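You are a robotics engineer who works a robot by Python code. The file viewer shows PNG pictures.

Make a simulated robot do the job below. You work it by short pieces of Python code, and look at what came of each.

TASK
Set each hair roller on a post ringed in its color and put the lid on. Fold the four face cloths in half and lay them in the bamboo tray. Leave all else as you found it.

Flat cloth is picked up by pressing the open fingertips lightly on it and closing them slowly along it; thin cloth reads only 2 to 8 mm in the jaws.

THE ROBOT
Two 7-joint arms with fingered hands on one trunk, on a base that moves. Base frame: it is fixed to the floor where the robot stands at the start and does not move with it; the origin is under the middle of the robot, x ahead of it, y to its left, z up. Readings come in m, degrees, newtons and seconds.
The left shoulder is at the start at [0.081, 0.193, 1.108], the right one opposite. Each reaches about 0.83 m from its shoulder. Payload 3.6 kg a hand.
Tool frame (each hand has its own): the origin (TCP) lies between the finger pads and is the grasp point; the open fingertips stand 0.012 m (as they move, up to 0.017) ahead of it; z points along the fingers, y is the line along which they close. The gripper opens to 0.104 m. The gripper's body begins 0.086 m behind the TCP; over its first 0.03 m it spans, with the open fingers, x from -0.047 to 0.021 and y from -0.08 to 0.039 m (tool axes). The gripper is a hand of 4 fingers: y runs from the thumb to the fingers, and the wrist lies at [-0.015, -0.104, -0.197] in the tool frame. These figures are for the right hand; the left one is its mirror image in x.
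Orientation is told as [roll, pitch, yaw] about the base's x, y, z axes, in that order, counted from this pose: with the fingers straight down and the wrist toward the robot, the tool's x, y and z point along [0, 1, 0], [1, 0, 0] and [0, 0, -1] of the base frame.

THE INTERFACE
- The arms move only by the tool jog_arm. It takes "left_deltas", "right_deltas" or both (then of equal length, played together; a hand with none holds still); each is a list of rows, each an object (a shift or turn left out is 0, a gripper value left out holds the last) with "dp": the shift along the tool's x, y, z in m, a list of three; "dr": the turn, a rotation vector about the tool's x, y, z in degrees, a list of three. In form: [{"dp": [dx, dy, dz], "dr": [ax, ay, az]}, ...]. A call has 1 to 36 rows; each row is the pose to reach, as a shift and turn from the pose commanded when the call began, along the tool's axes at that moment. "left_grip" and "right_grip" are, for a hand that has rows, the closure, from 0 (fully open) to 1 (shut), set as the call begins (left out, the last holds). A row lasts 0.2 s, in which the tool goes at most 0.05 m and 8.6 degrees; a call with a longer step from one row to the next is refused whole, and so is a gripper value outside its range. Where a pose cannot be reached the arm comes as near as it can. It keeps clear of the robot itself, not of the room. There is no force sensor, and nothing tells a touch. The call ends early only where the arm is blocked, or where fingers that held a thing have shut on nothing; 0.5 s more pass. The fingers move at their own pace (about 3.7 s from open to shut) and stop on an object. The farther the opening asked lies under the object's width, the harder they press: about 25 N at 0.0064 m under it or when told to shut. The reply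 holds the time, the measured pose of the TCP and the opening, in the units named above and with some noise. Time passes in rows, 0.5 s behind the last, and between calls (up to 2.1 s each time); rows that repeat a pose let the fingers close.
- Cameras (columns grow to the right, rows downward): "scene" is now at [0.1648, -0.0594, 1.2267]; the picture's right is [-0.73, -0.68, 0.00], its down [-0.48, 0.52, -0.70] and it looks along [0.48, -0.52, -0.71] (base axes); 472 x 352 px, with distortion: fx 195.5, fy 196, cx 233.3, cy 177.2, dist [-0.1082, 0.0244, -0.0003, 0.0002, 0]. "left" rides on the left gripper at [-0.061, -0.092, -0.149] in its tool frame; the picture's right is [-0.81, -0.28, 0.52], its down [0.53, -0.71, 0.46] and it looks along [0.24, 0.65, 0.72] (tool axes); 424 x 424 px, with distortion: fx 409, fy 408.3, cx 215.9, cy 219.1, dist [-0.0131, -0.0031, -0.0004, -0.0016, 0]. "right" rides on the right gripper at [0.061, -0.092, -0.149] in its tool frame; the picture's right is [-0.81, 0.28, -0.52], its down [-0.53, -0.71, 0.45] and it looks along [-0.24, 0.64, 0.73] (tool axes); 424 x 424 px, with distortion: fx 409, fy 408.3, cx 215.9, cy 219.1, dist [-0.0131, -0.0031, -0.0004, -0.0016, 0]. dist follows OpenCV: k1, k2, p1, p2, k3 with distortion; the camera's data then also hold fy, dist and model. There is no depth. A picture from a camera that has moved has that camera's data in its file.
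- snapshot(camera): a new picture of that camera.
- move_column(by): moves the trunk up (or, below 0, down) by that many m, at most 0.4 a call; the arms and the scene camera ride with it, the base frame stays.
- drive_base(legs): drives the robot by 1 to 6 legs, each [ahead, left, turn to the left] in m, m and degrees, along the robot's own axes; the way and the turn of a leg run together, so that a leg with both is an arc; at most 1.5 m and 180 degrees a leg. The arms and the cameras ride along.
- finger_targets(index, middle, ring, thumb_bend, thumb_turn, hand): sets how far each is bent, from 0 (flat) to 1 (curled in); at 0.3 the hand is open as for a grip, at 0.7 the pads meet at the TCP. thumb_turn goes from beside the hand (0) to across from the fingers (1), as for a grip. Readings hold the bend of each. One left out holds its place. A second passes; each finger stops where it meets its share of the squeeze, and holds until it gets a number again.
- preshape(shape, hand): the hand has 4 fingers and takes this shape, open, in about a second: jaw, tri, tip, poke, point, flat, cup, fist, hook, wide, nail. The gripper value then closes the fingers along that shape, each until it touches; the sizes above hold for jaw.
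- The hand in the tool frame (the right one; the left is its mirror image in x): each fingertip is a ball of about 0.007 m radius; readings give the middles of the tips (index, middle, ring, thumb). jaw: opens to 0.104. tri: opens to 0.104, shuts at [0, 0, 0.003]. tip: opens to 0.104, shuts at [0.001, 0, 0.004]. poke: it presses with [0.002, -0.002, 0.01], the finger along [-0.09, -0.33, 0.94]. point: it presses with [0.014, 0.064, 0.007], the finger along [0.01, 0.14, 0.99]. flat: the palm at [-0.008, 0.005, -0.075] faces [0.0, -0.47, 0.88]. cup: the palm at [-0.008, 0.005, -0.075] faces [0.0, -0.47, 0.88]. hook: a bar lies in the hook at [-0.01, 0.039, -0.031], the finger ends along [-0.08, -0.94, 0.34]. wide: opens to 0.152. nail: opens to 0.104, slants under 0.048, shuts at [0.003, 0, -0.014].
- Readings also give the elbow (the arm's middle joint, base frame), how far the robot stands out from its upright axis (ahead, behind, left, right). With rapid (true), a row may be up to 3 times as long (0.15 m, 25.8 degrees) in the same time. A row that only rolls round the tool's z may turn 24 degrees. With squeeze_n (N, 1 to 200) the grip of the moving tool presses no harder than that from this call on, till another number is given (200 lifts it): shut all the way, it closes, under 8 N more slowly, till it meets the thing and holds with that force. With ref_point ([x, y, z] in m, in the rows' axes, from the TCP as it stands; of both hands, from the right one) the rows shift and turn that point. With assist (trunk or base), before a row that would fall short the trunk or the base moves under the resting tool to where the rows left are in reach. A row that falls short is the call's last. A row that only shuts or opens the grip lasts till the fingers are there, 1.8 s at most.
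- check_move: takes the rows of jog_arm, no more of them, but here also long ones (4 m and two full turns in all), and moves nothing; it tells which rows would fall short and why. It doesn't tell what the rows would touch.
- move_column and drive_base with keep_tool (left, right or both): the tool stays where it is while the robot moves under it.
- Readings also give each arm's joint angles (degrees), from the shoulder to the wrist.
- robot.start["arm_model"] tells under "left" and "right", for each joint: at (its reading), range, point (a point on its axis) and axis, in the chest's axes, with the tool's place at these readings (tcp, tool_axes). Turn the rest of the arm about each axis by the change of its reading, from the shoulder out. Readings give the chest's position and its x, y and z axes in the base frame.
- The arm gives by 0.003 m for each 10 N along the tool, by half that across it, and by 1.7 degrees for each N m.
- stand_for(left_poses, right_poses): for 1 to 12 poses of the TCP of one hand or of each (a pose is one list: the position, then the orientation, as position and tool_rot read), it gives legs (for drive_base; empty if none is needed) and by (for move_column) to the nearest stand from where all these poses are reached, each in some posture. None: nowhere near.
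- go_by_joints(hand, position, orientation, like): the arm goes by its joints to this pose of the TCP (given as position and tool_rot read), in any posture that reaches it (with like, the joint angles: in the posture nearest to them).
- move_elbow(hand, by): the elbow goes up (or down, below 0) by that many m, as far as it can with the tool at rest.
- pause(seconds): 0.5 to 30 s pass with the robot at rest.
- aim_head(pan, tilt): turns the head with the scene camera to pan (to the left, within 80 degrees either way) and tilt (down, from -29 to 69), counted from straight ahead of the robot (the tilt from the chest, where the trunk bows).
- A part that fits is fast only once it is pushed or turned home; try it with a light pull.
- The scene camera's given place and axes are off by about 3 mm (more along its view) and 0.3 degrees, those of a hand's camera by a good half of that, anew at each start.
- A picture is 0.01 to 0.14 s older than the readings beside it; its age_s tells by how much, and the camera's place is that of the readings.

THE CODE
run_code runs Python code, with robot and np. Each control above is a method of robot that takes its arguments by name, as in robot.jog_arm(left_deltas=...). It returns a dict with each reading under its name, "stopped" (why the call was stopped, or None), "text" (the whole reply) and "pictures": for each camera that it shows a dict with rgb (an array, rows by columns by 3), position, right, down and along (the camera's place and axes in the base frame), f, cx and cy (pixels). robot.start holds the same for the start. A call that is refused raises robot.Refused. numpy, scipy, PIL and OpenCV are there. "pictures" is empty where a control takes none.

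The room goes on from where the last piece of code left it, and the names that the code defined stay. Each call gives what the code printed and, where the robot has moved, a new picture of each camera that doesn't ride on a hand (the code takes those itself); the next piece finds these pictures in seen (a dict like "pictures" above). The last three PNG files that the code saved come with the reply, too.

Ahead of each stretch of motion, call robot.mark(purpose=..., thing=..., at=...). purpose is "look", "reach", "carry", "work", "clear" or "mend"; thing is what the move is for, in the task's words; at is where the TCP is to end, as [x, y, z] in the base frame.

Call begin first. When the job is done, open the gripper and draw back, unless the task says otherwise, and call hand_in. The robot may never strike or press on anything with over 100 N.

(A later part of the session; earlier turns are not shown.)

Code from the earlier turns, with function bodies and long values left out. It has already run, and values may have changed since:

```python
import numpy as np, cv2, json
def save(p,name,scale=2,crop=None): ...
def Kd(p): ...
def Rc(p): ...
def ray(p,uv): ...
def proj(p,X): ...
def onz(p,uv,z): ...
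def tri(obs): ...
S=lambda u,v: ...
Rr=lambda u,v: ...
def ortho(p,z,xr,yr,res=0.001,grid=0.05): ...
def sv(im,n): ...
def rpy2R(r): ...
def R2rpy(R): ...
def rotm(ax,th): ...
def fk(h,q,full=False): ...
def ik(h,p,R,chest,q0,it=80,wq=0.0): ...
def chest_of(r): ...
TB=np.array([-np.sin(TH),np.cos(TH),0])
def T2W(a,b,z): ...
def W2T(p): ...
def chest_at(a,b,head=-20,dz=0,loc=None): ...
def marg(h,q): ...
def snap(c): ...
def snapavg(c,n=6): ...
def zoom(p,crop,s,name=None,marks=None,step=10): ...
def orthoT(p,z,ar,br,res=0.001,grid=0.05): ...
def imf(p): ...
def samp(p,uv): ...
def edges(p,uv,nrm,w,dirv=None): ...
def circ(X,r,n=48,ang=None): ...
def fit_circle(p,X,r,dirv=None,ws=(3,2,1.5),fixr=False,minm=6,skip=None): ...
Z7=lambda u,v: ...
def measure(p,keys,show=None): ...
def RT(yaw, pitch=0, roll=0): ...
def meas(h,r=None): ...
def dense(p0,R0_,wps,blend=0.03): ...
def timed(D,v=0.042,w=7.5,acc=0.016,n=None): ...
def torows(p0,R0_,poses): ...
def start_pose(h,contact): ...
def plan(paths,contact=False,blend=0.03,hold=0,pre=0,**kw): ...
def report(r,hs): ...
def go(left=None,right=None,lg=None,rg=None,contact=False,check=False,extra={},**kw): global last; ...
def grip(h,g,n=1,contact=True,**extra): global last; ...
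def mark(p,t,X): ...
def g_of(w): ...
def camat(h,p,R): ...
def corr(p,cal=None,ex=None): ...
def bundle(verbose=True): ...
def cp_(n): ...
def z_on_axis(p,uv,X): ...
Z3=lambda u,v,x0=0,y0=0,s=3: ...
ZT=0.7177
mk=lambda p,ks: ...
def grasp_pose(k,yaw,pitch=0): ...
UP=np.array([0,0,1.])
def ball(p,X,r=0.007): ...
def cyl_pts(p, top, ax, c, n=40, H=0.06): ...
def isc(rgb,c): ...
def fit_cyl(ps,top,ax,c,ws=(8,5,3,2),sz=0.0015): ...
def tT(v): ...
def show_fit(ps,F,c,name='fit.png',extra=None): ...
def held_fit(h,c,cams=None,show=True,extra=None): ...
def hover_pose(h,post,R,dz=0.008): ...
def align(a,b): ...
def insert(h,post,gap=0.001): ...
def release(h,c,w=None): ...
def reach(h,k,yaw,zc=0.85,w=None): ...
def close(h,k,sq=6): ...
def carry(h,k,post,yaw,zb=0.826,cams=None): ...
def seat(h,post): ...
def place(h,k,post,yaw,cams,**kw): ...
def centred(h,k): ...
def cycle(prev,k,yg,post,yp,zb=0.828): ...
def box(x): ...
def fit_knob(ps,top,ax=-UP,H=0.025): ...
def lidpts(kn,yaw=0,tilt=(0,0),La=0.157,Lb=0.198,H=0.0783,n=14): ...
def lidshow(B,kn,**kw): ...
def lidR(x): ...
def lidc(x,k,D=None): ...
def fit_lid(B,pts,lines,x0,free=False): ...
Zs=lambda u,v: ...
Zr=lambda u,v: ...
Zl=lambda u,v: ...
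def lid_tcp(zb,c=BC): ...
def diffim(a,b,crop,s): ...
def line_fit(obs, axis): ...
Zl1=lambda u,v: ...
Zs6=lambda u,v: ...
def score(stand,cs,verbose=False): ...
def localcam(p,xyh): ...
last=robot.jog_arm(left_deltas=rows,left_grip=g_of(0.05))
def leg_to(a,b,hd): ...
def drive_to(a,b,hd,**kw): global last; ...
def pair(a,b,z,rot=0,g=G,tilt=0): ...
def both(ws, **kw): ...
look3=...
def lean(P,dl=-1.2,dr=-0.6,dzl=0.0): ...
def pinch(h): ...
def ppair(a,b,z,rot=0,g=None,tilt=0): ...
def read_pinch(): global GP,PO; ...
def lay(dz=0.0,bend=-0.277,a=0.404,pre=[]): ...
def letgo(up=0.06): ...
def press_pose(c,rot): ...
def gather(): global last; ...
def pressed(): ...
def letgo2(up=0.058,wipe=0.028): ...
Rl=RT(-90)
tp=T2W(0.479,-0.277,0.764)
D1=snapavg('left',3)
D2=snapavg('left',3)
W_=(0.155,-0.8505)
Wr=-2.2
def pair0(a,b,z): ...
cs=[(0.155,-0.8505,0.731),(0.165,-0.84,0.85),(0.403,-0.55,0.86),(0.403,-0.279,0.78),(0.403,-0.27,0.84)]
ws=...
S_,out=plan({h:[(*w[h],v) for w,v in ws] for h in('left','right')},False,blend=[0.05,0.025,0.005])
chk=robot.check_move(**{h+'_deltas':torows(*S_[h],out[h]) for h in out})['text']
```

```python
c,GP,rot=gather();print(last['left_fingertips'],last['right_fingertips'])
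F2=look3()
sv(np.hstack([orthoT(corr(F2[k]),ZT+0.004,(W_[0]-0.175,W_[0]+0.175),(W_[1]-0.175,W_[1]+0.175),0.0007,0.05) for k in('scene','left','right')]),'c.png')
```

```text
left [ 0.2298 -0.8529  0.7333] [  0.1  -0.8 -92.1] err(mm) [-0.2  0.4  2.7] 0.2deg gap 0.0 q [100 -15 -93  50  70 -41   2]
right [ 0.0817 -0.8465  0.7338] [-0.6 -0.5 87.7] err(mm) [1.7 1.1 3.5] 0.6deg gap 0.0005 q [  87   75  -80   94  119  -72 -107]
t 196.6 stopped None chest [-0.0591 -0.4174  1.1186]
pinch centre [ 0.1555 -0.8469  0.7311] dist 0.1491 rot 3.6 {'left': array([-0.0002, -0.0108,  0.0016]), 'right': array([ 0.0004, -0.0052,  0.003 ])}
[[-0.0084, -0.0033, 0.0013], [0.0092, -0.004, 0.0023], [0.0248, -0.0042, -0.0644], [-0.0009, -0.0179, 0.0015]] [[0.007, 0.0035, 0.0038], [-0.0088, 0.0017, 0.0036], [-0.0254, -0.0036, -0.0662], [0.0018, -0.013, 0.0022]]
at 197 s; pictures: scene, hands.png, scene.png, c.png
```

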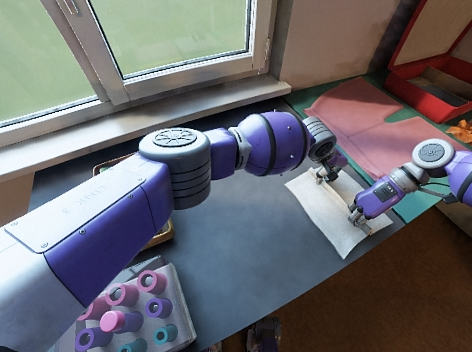

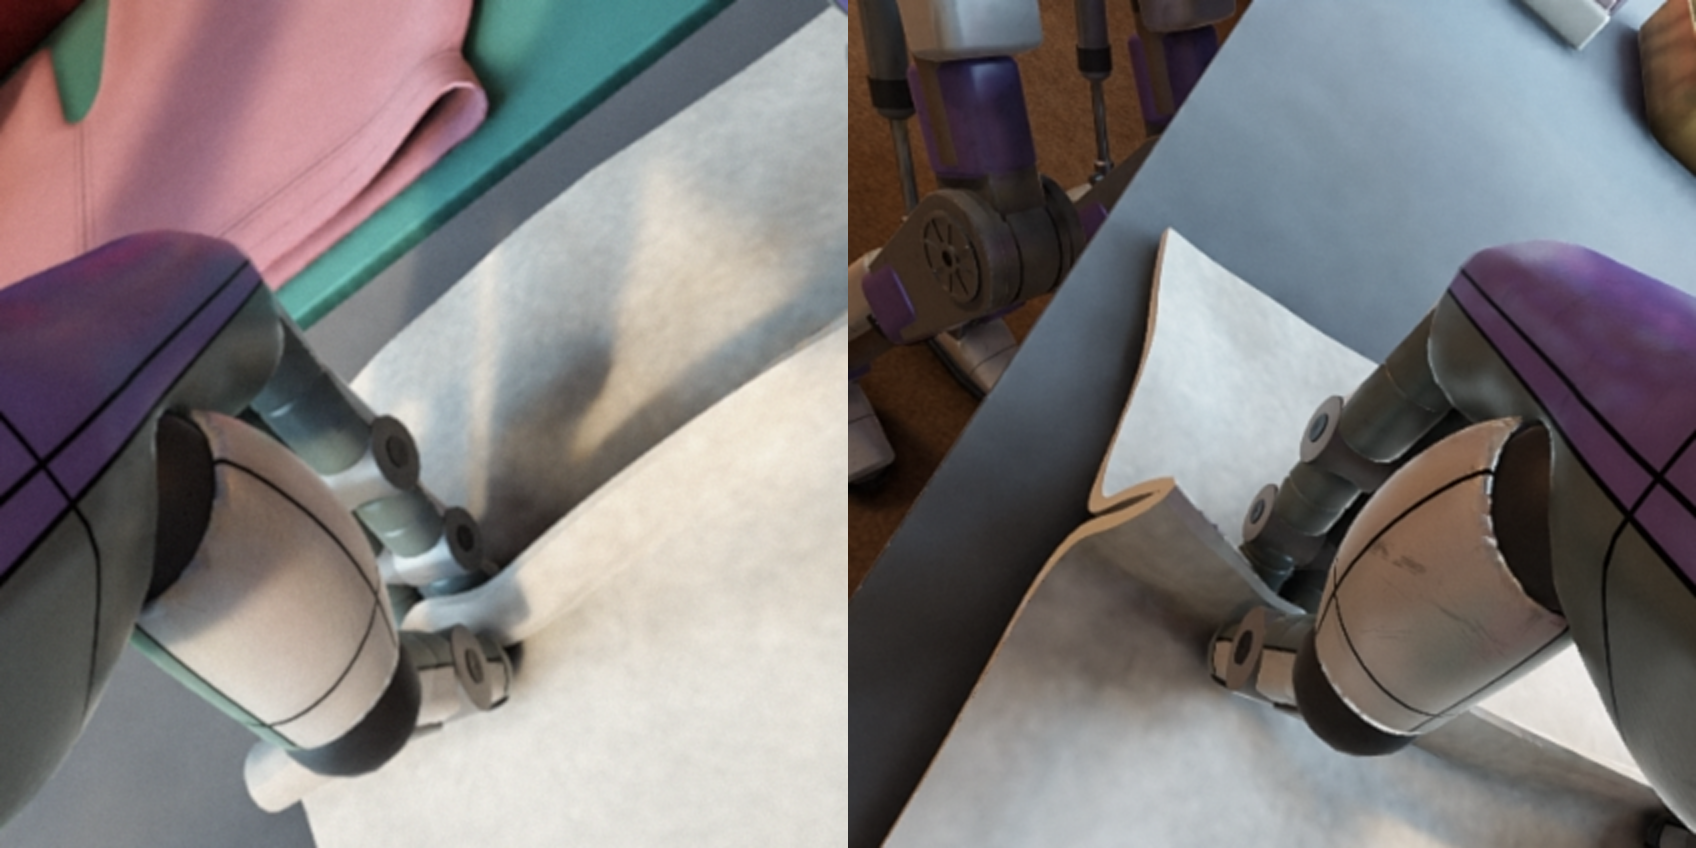

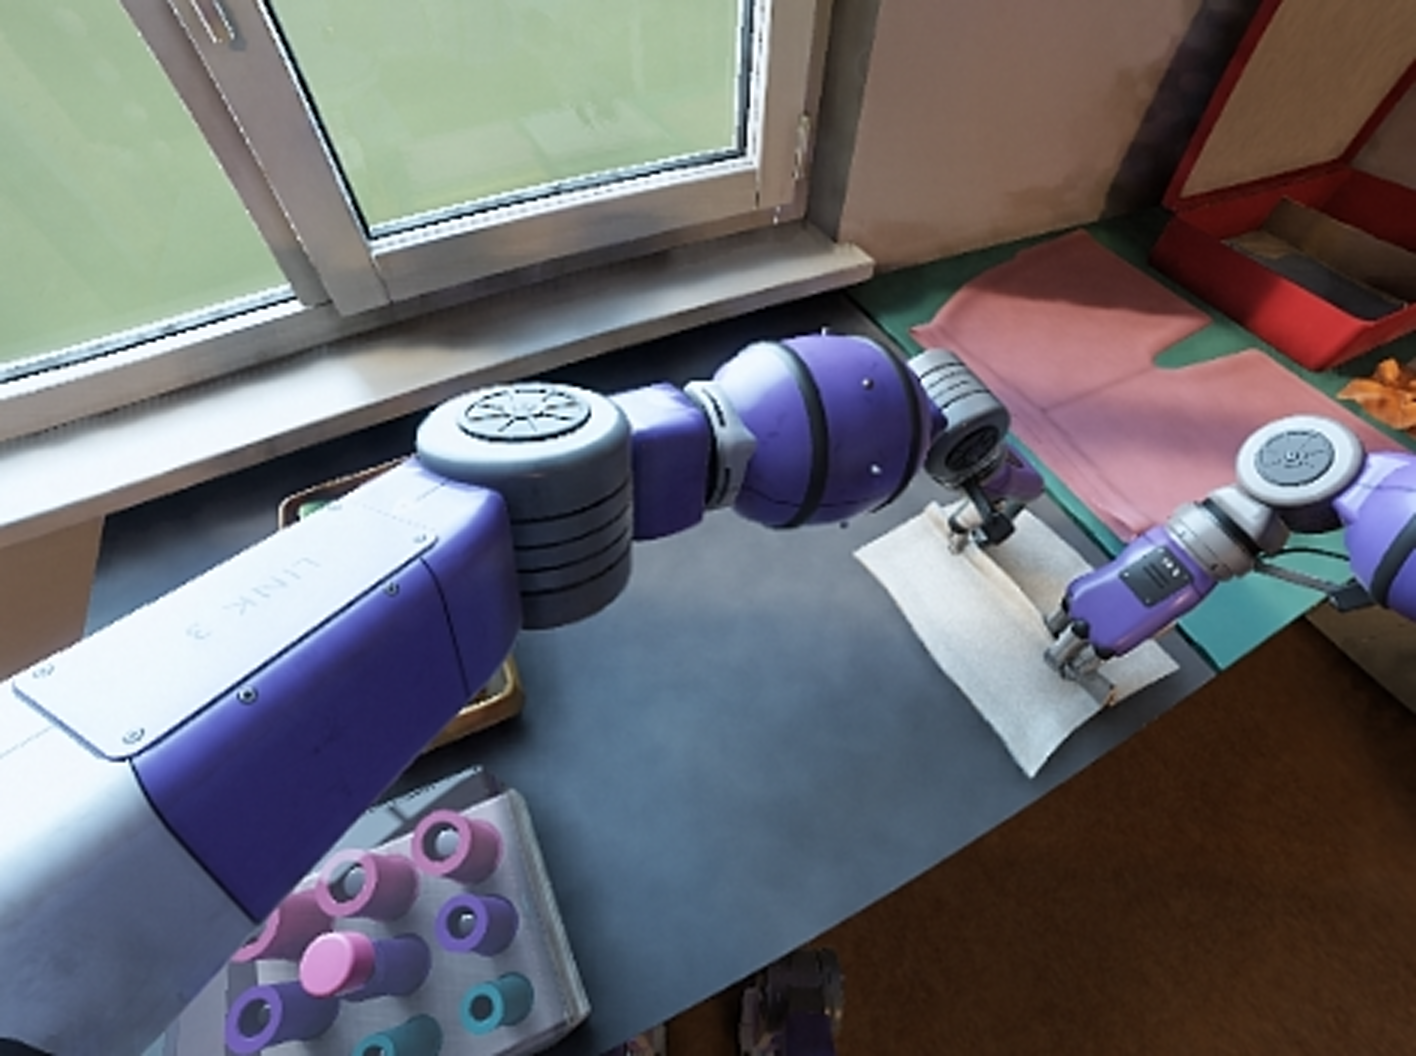

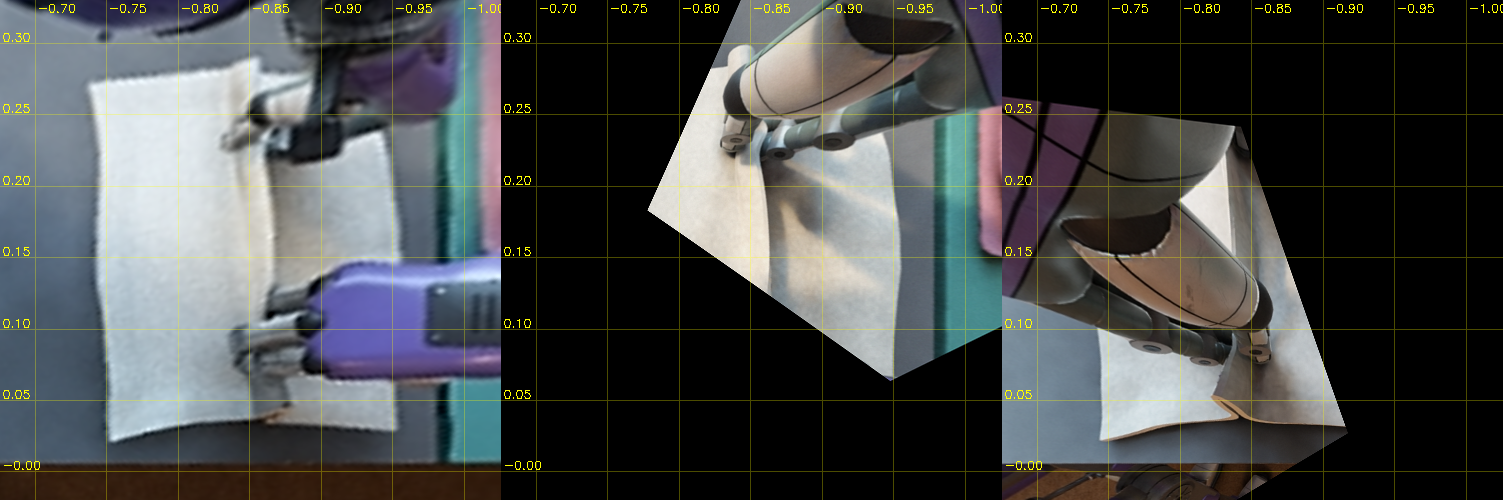

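```python
GP-=0.0005
ws=[(ppair(c[0],c[1],0.765,rot*0.7),0.012),(ppair(c[0]+0.012,c[1]+0.012,0.85,rot*0.2),0.024),(ppair(0.403,-0.54,0.856),0.034)]
S_,out=plan({h:[(*w[h],v) for w,v in ws] for h in('left','right')},True,blend=[0.015,0.03])
chk=robot.check_move(**{h+'_deltas':torows(*S_[h],out[h]) for h in out})['text'];print(chk[:200])
if chk.startswith('every row'):
    mark('work','white face cloth',ws[-1][0]['left'][0])
    both(ws,contact=True,blend=[0.015,0.03])
    read_pinch();F3=look3()
    sv(orthoT(corr(F3['scene']),0.757,(0.22,0.6),(-0.45,-0.18),0.0005,0.02),'c.png')
```

```text
every row is in reach
left fingertips at the last pose, as now bent (base frame): [[0.729, -0.85, 0.856], [0.745, -0.855, 0.856], [0.76, -0.86, 0.923], [0.74, -0.838, 0.856]]
right fingertips at the l
left [ 0.4774 -0.5501  0.8573] [  0.1   0.  -90.1] err(mm) [ 0.1  0.7 -0.4] 0.1deg gap 0.0 q [109  40 -79  80  98 -58 -31]
right [ 0.3294 -0.5347  0.8588] [ 0.3  0.1 90.3] err(mm) [ 0.   0.1 -0.1] 0.4deg gap 0.0 q [108  21 -79  87 106 -72 -54]
t 203.3 stopped None chest [-0.059  -0.4184  1.1191]
pinch centre [ 0.4022 -0.5399  0.8553] dist 0.15 rot 0.5 {'left': array([-0.0002, -0.0108,  0.0016]), 'right': array([ 0.0022, -0.0058,  0.0038])}
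at 203 s; pictures: scene, hands.png, scene.png, c.png
```

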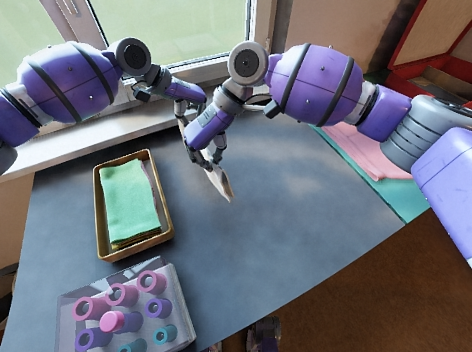

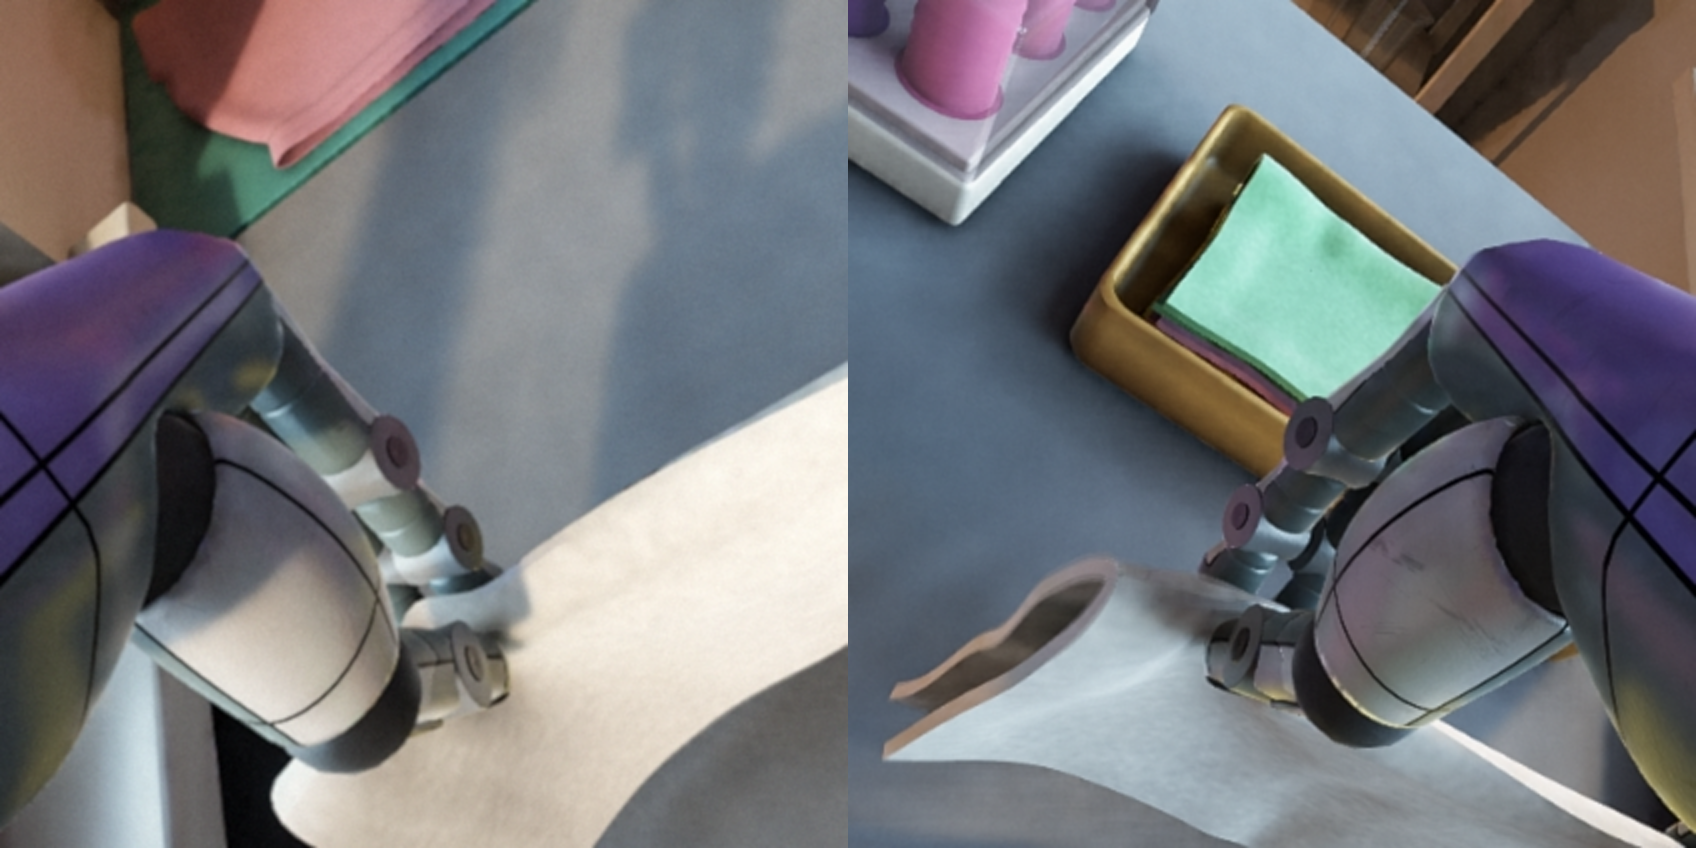

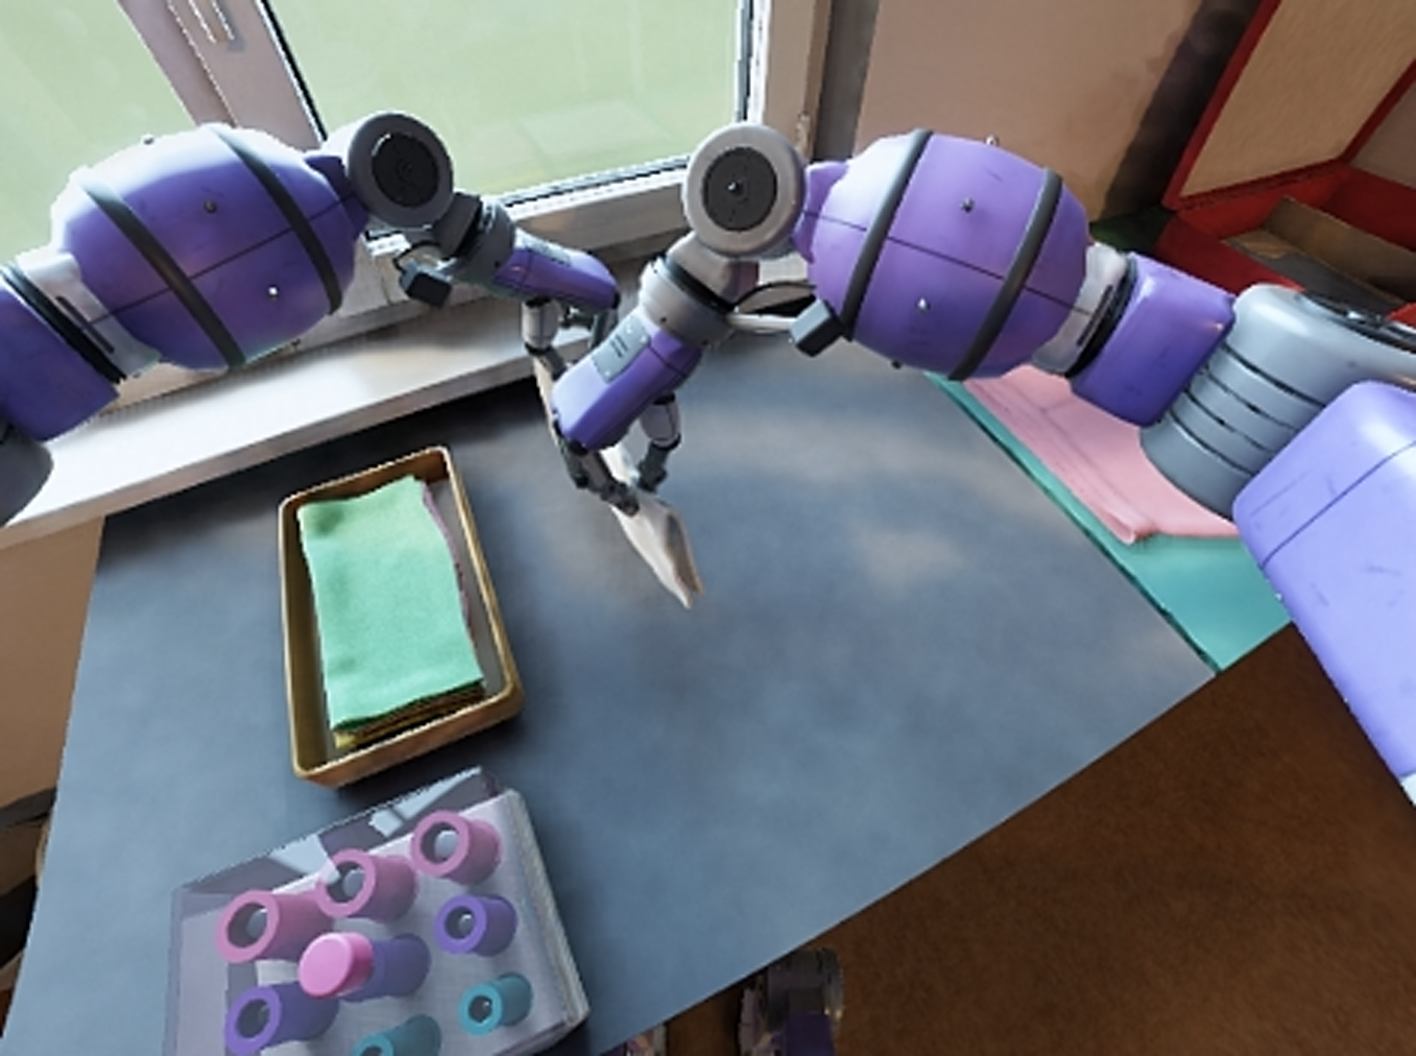

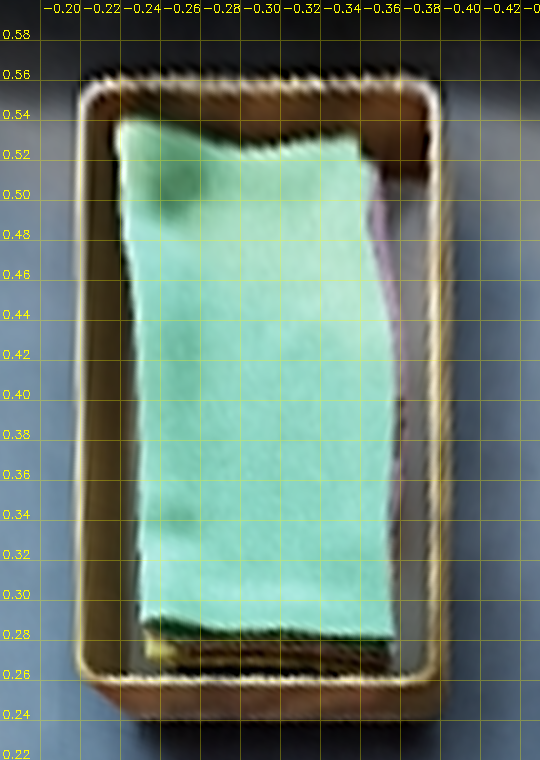

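```python
def pp2(a,b,z,tl,tr): return {'left':ppair(a,b,z,tilt=tl)['left'],'right':ppair(a,b,z,tilt=tr)['right']}
GP=0.0748
ws=[(pp2(0.402,-0.43,0.845,0,0),0.03),(pp2(0.402,-0.35,0.825,6,0),0.022),(pp2(0.402,-0.305,0.802,13,0),0.015),(pp2(0.402,-0.282,0.786,18,0),0.01)]
S_,out=plan({h:[(*w[h],v) for w,v in ws] for h in('left','right')},False,blend=0.02)
dd=[np.linalg.norm(l[0]+l[1]@PO['left']-r_[0]-r_[1]@PO['right']) for l,r_ in zip(out['left'],out['right'])];print(np.round(dd,4))
chk=robot.check_move(**{h+'_deltas':torows(*S_[h],out[h]) for h in out})['text'];print(chk[:200])
if chk.startswith('every row') and max(dd)<0.1515:
    mark('carry','white face cloth',ws[-1][0]['left'][0])
    both(ws,blend=0.02)
    read_pinch();F4=look3()
```

```text
[0.1499 0.1499 0.1498 0.1497 0.1496 0.1496 0.1496 0.1496 0.1496 0.1496 0.1496 0.1496 0.1496 0.1496]
every row is in reach
left fingertips at the last pose, as now bent (base frame): [[0.816, -0.608, 0.789], [0.832, -0.613, 0.788], [0.854, -0.599, 0.852], [0.827, -0.597, 0.784]]
right fingertips at t
left [ 0.4764 -0.2918  0.7917] [  0.1 -18.1 -90. ] err(mm) [-0.6 -0.   0.8] 0.1deg gap 0.0 q [ 79  75 -65  81 142 -55 -90]
right [ 0.3306 -0.276   0.7901] [-0.5 -0.1 89.7] err(mm) [1.2 0.2 0.3] 0.6deg gap 0.0 q [102 -16 -90  68  91 -57 -38]
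t 208.8 stopped None chest [-0.059  -0.4185  1.1192]
pinch centre [ 0.4018 -0.2824  0.7863] dist 0.1481 rot -0.7 {'left': array([-0.0005, -0.0097,  0.0024]), 'right': array([ 0.0029, -0.0055,  0.004 ])}
at 209 s; pictures: scene, hands.png, scene.png
```

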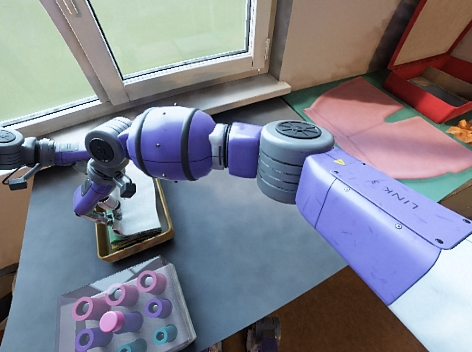

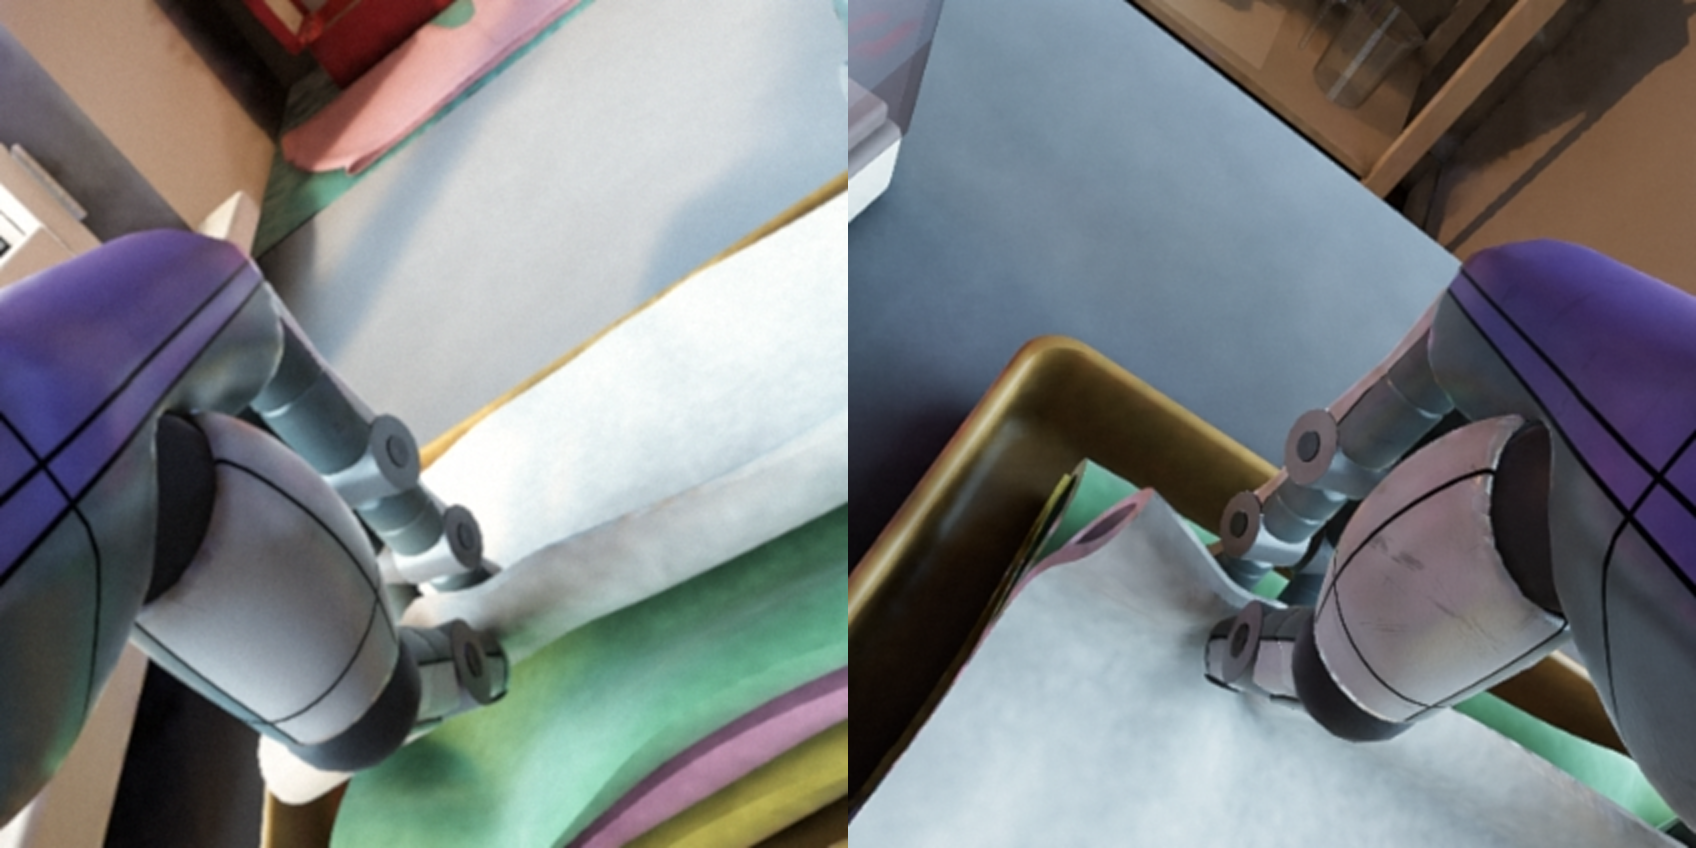

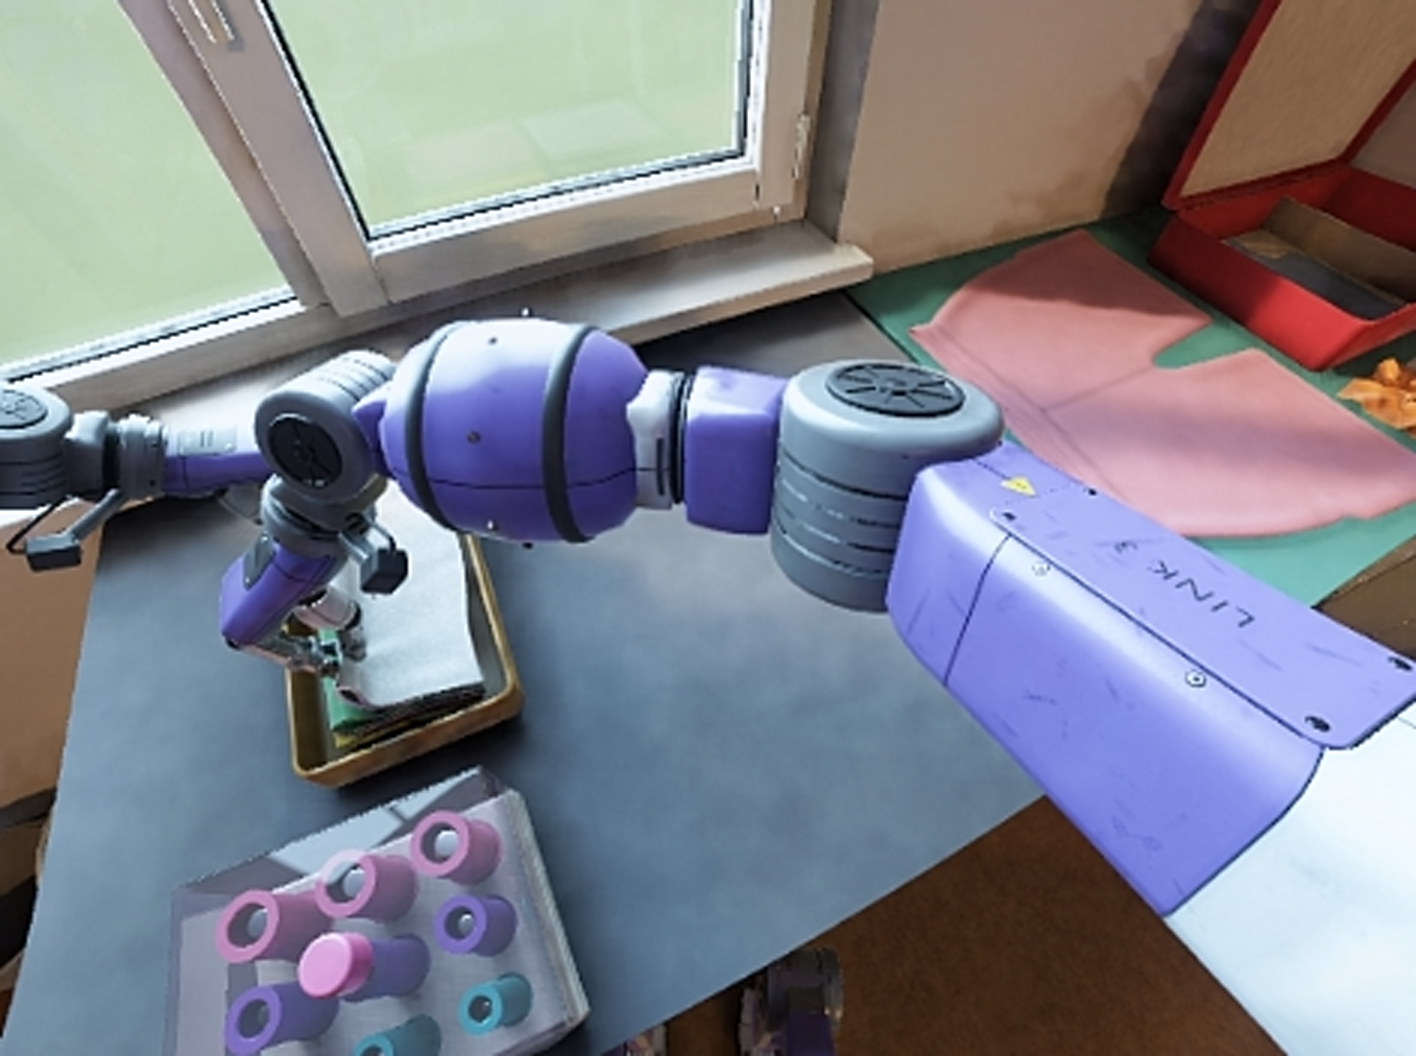

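```python
pl,Rl=meas('left');pr,Rr_=meas('right');mark('clear','white face cloth',pl+0.06*UP+0.045*TB)
go(left=[(pl+0.006*UP+0.04*TB,Rl,0.014),(pl+0.06*UP+0.045*TB,RT(-90),0.02)],right=[(pr+0.012*UP+0.014*TB,Rr_,0.01),(pr+0.06*UP+0.014*TB,Rr_,0.02)],pre=4,blend=0.008,lg=g_of(0.024),rg=g_of(0.024))
F5=look3()
```

```text
left [ 0.4766 -0.2471  0.8517] [  0.1   0.1 -89.8] err(mm) [ 0.1 -0.4  0. ] 0.2deg gap 0.0248 q [ 90  80 -63  89 118 -66 -65]
right [ 0.3306 -0.2624  0.8512] [-0.6 -0.1 89.7] err(mm) [-0.1 -0.4  1.1] 0.1deg gap 0.0255 q [108 -18 -86  69  93 -61 -33]
t 212.6 stopped None chest [-0.059  -0.4184  1.1199]
at 213 s; pictures: scene, hands.png, scene.png
```

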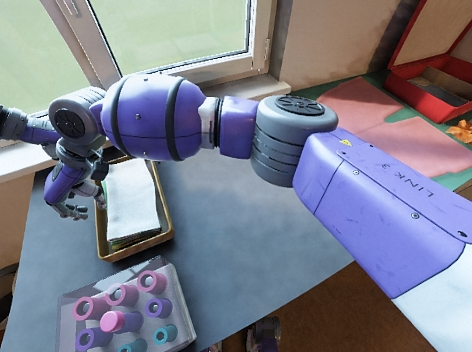

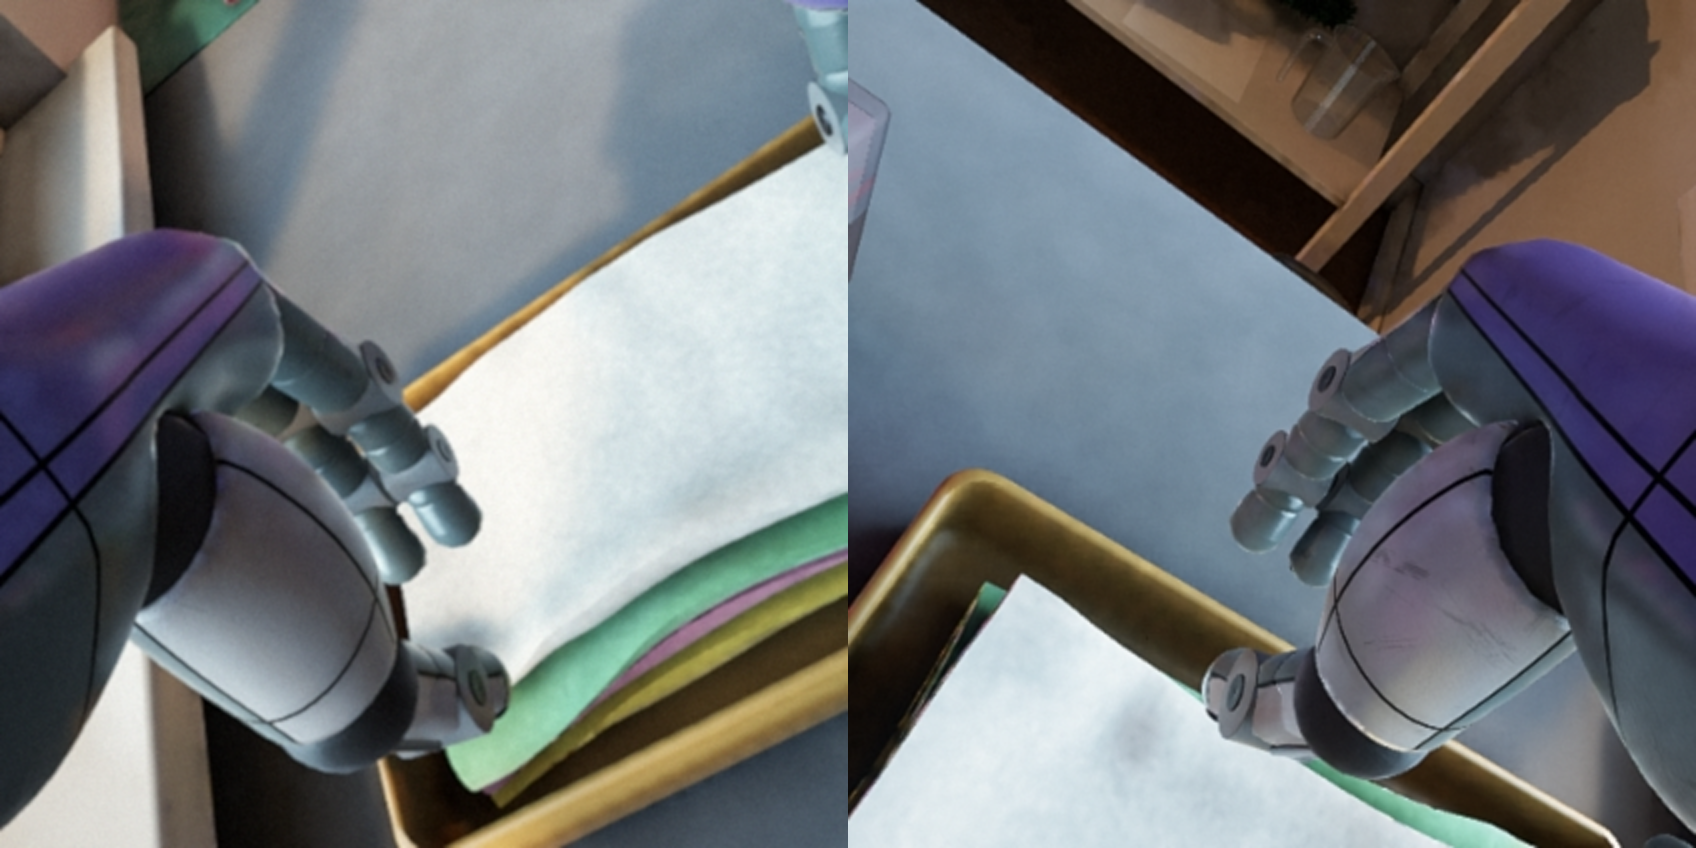

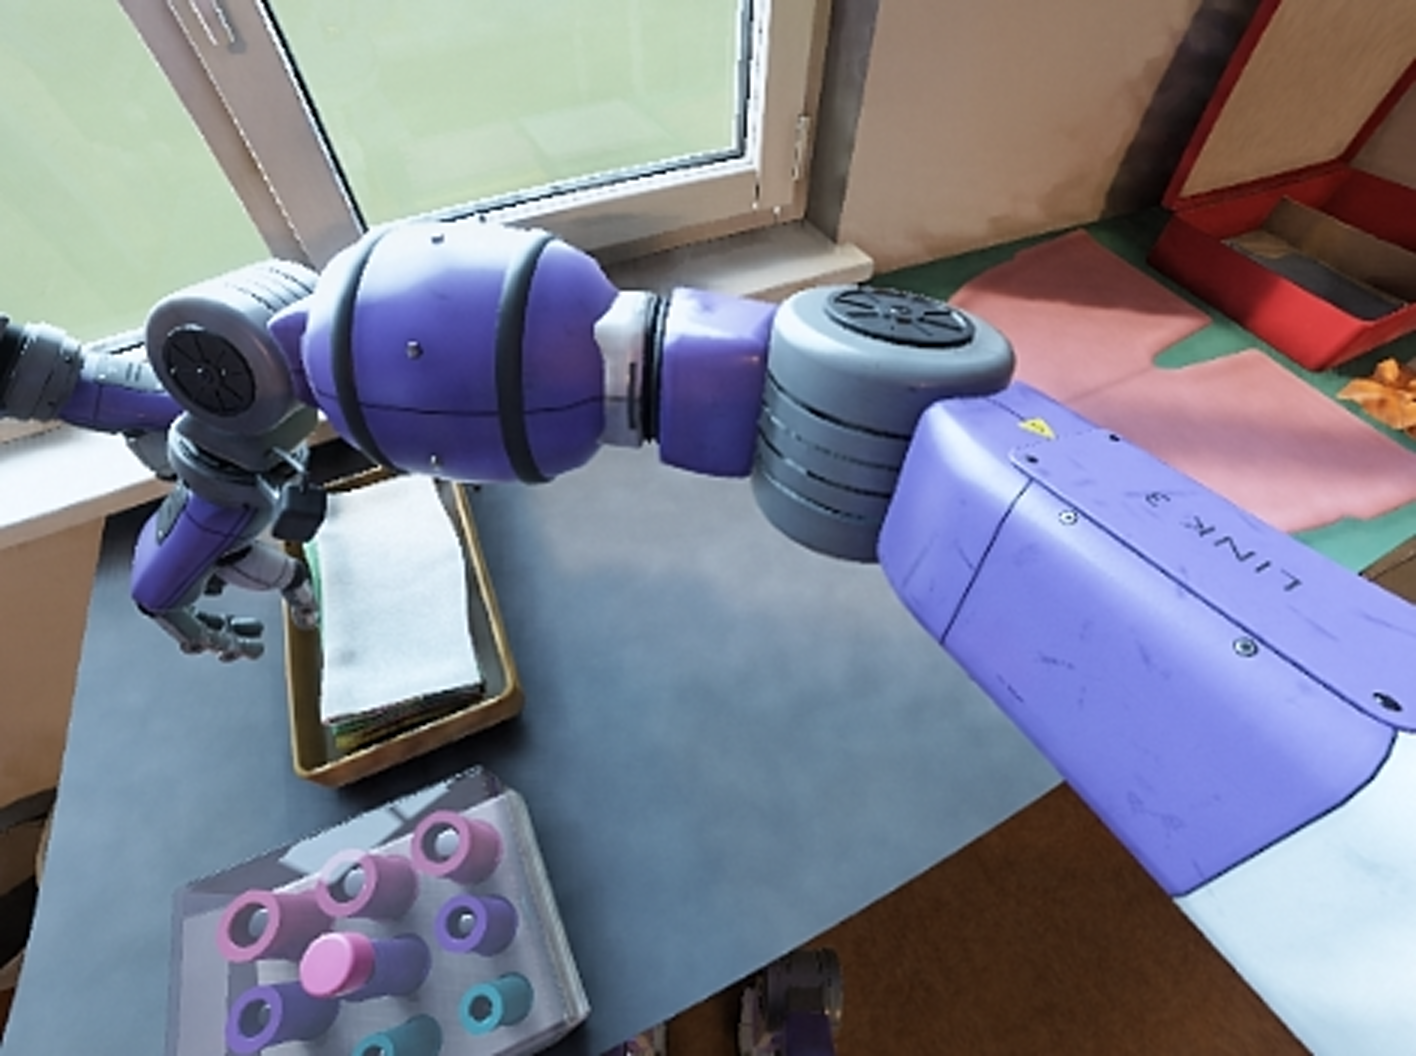

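```python
import inspect
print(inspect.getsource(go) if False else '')
print(meas('left'), meas('right'))
L=[(T2W(0.40,-0.10,0.93),RT(-85))]
Rr=[(T2W(0.33,-0.55,0.92),RT(85))]
mark('clear','face cloths in the bamboo tray',T2W(0.40,-0.10,0.93))
r=go(left=L,right=Rr,lg=0,rg=0)
print(r['stopped'] if isinstance(r,dict) else r)
print(W2T(meas('left')[0]),W2T(meas('right')[0]))
P=look3()
```

```text
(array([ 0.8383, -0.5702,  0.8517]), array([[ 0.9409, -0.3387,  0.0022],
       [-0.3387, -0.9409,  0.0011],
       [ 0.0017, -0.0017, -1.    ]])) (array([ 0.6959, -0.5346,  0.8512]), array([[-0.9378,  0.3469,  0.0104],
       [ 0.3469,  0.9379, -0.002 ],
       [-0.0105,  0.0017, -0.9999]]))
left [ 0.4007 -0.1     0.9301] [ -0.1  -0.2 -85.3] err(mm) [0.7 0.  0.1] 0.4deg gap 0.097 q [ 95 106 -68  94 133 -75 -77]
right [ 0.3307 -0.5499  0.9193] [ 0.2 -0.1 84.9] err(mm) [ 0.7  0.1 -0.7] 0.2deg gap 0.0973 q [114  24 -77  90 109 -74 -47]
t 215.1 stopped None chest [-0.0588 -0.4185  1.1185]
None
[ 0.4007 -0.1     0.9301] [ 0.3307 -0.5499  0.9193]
at 215 s; pictures: scene, hands.png, scene.png
```

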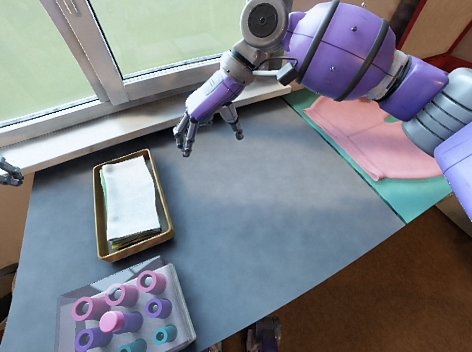

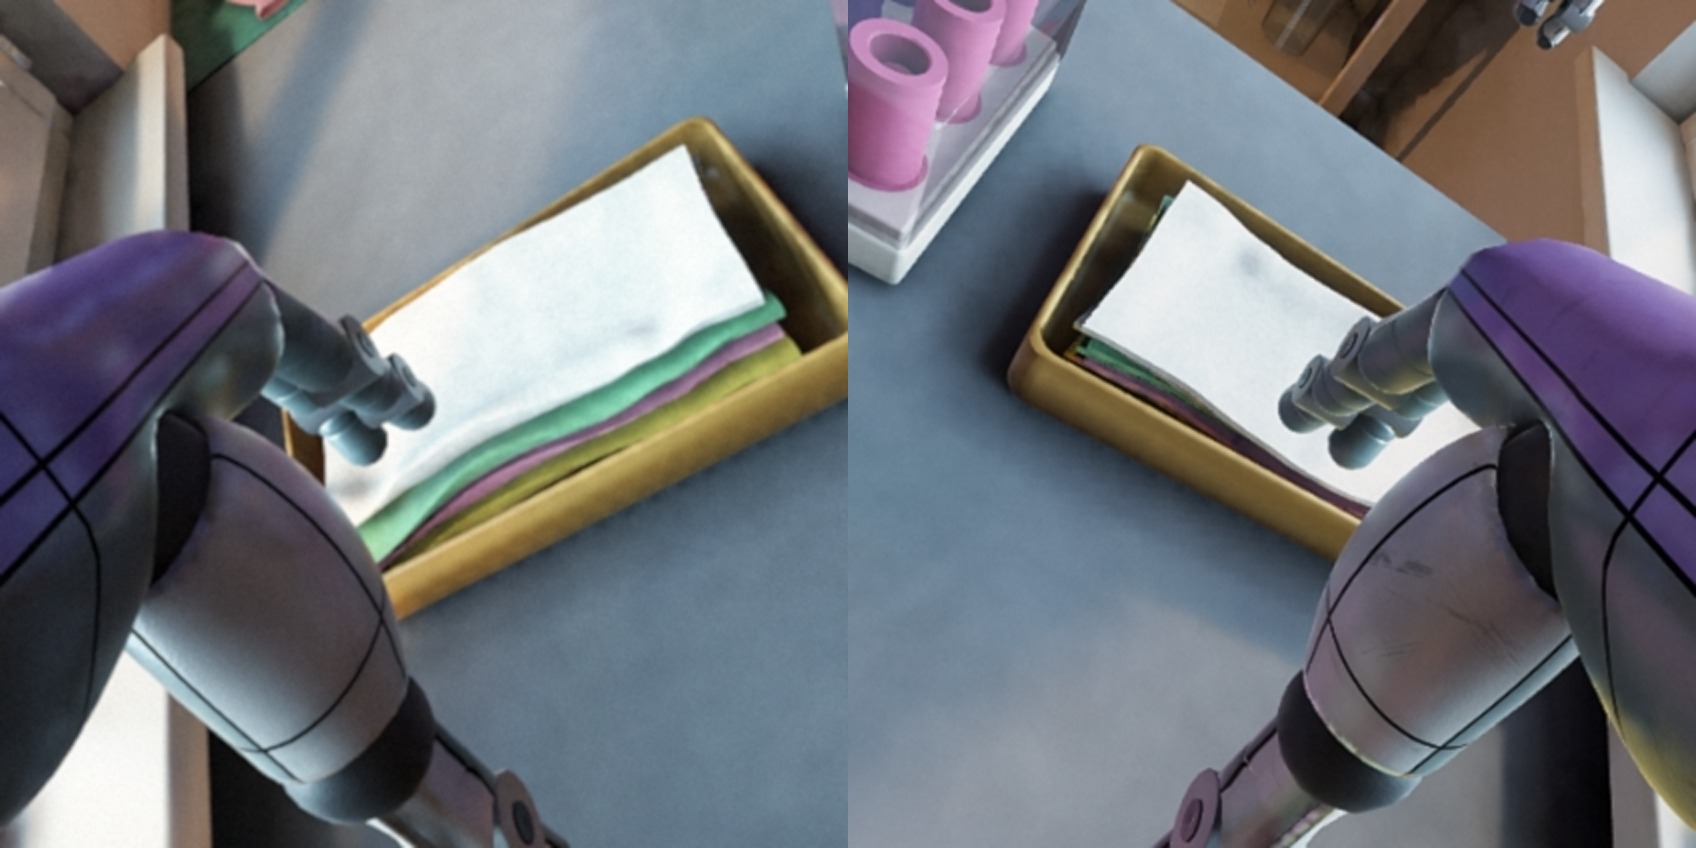

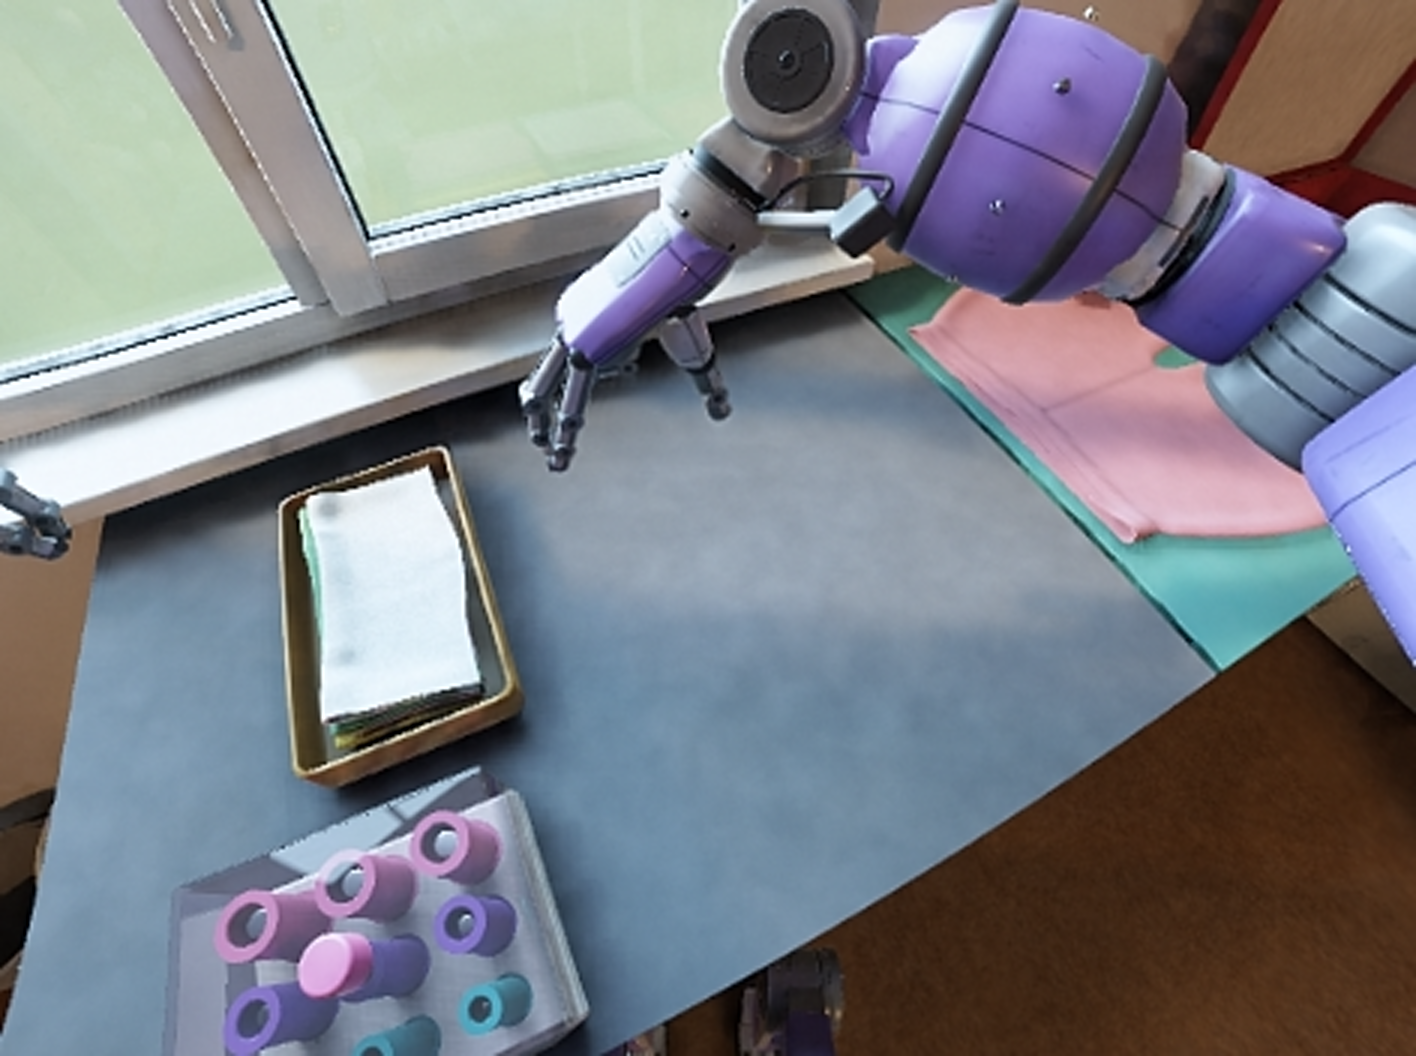

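```python
s=corr(P['scene'])
im=orthoT(s,0.765,(0.22,0.6),(-0.45,-0.18),0.0005,0.02)
from PIL import Image
try:
    (im if isinstance(im,Image.Image) else Image.fromarray(np.clip(im,0,255).astype(np.uint8))).save('final_tray.png')
except Exception as e: print(e,type(im))
```

```text
at 215 s; pictures: final_tray.png
```

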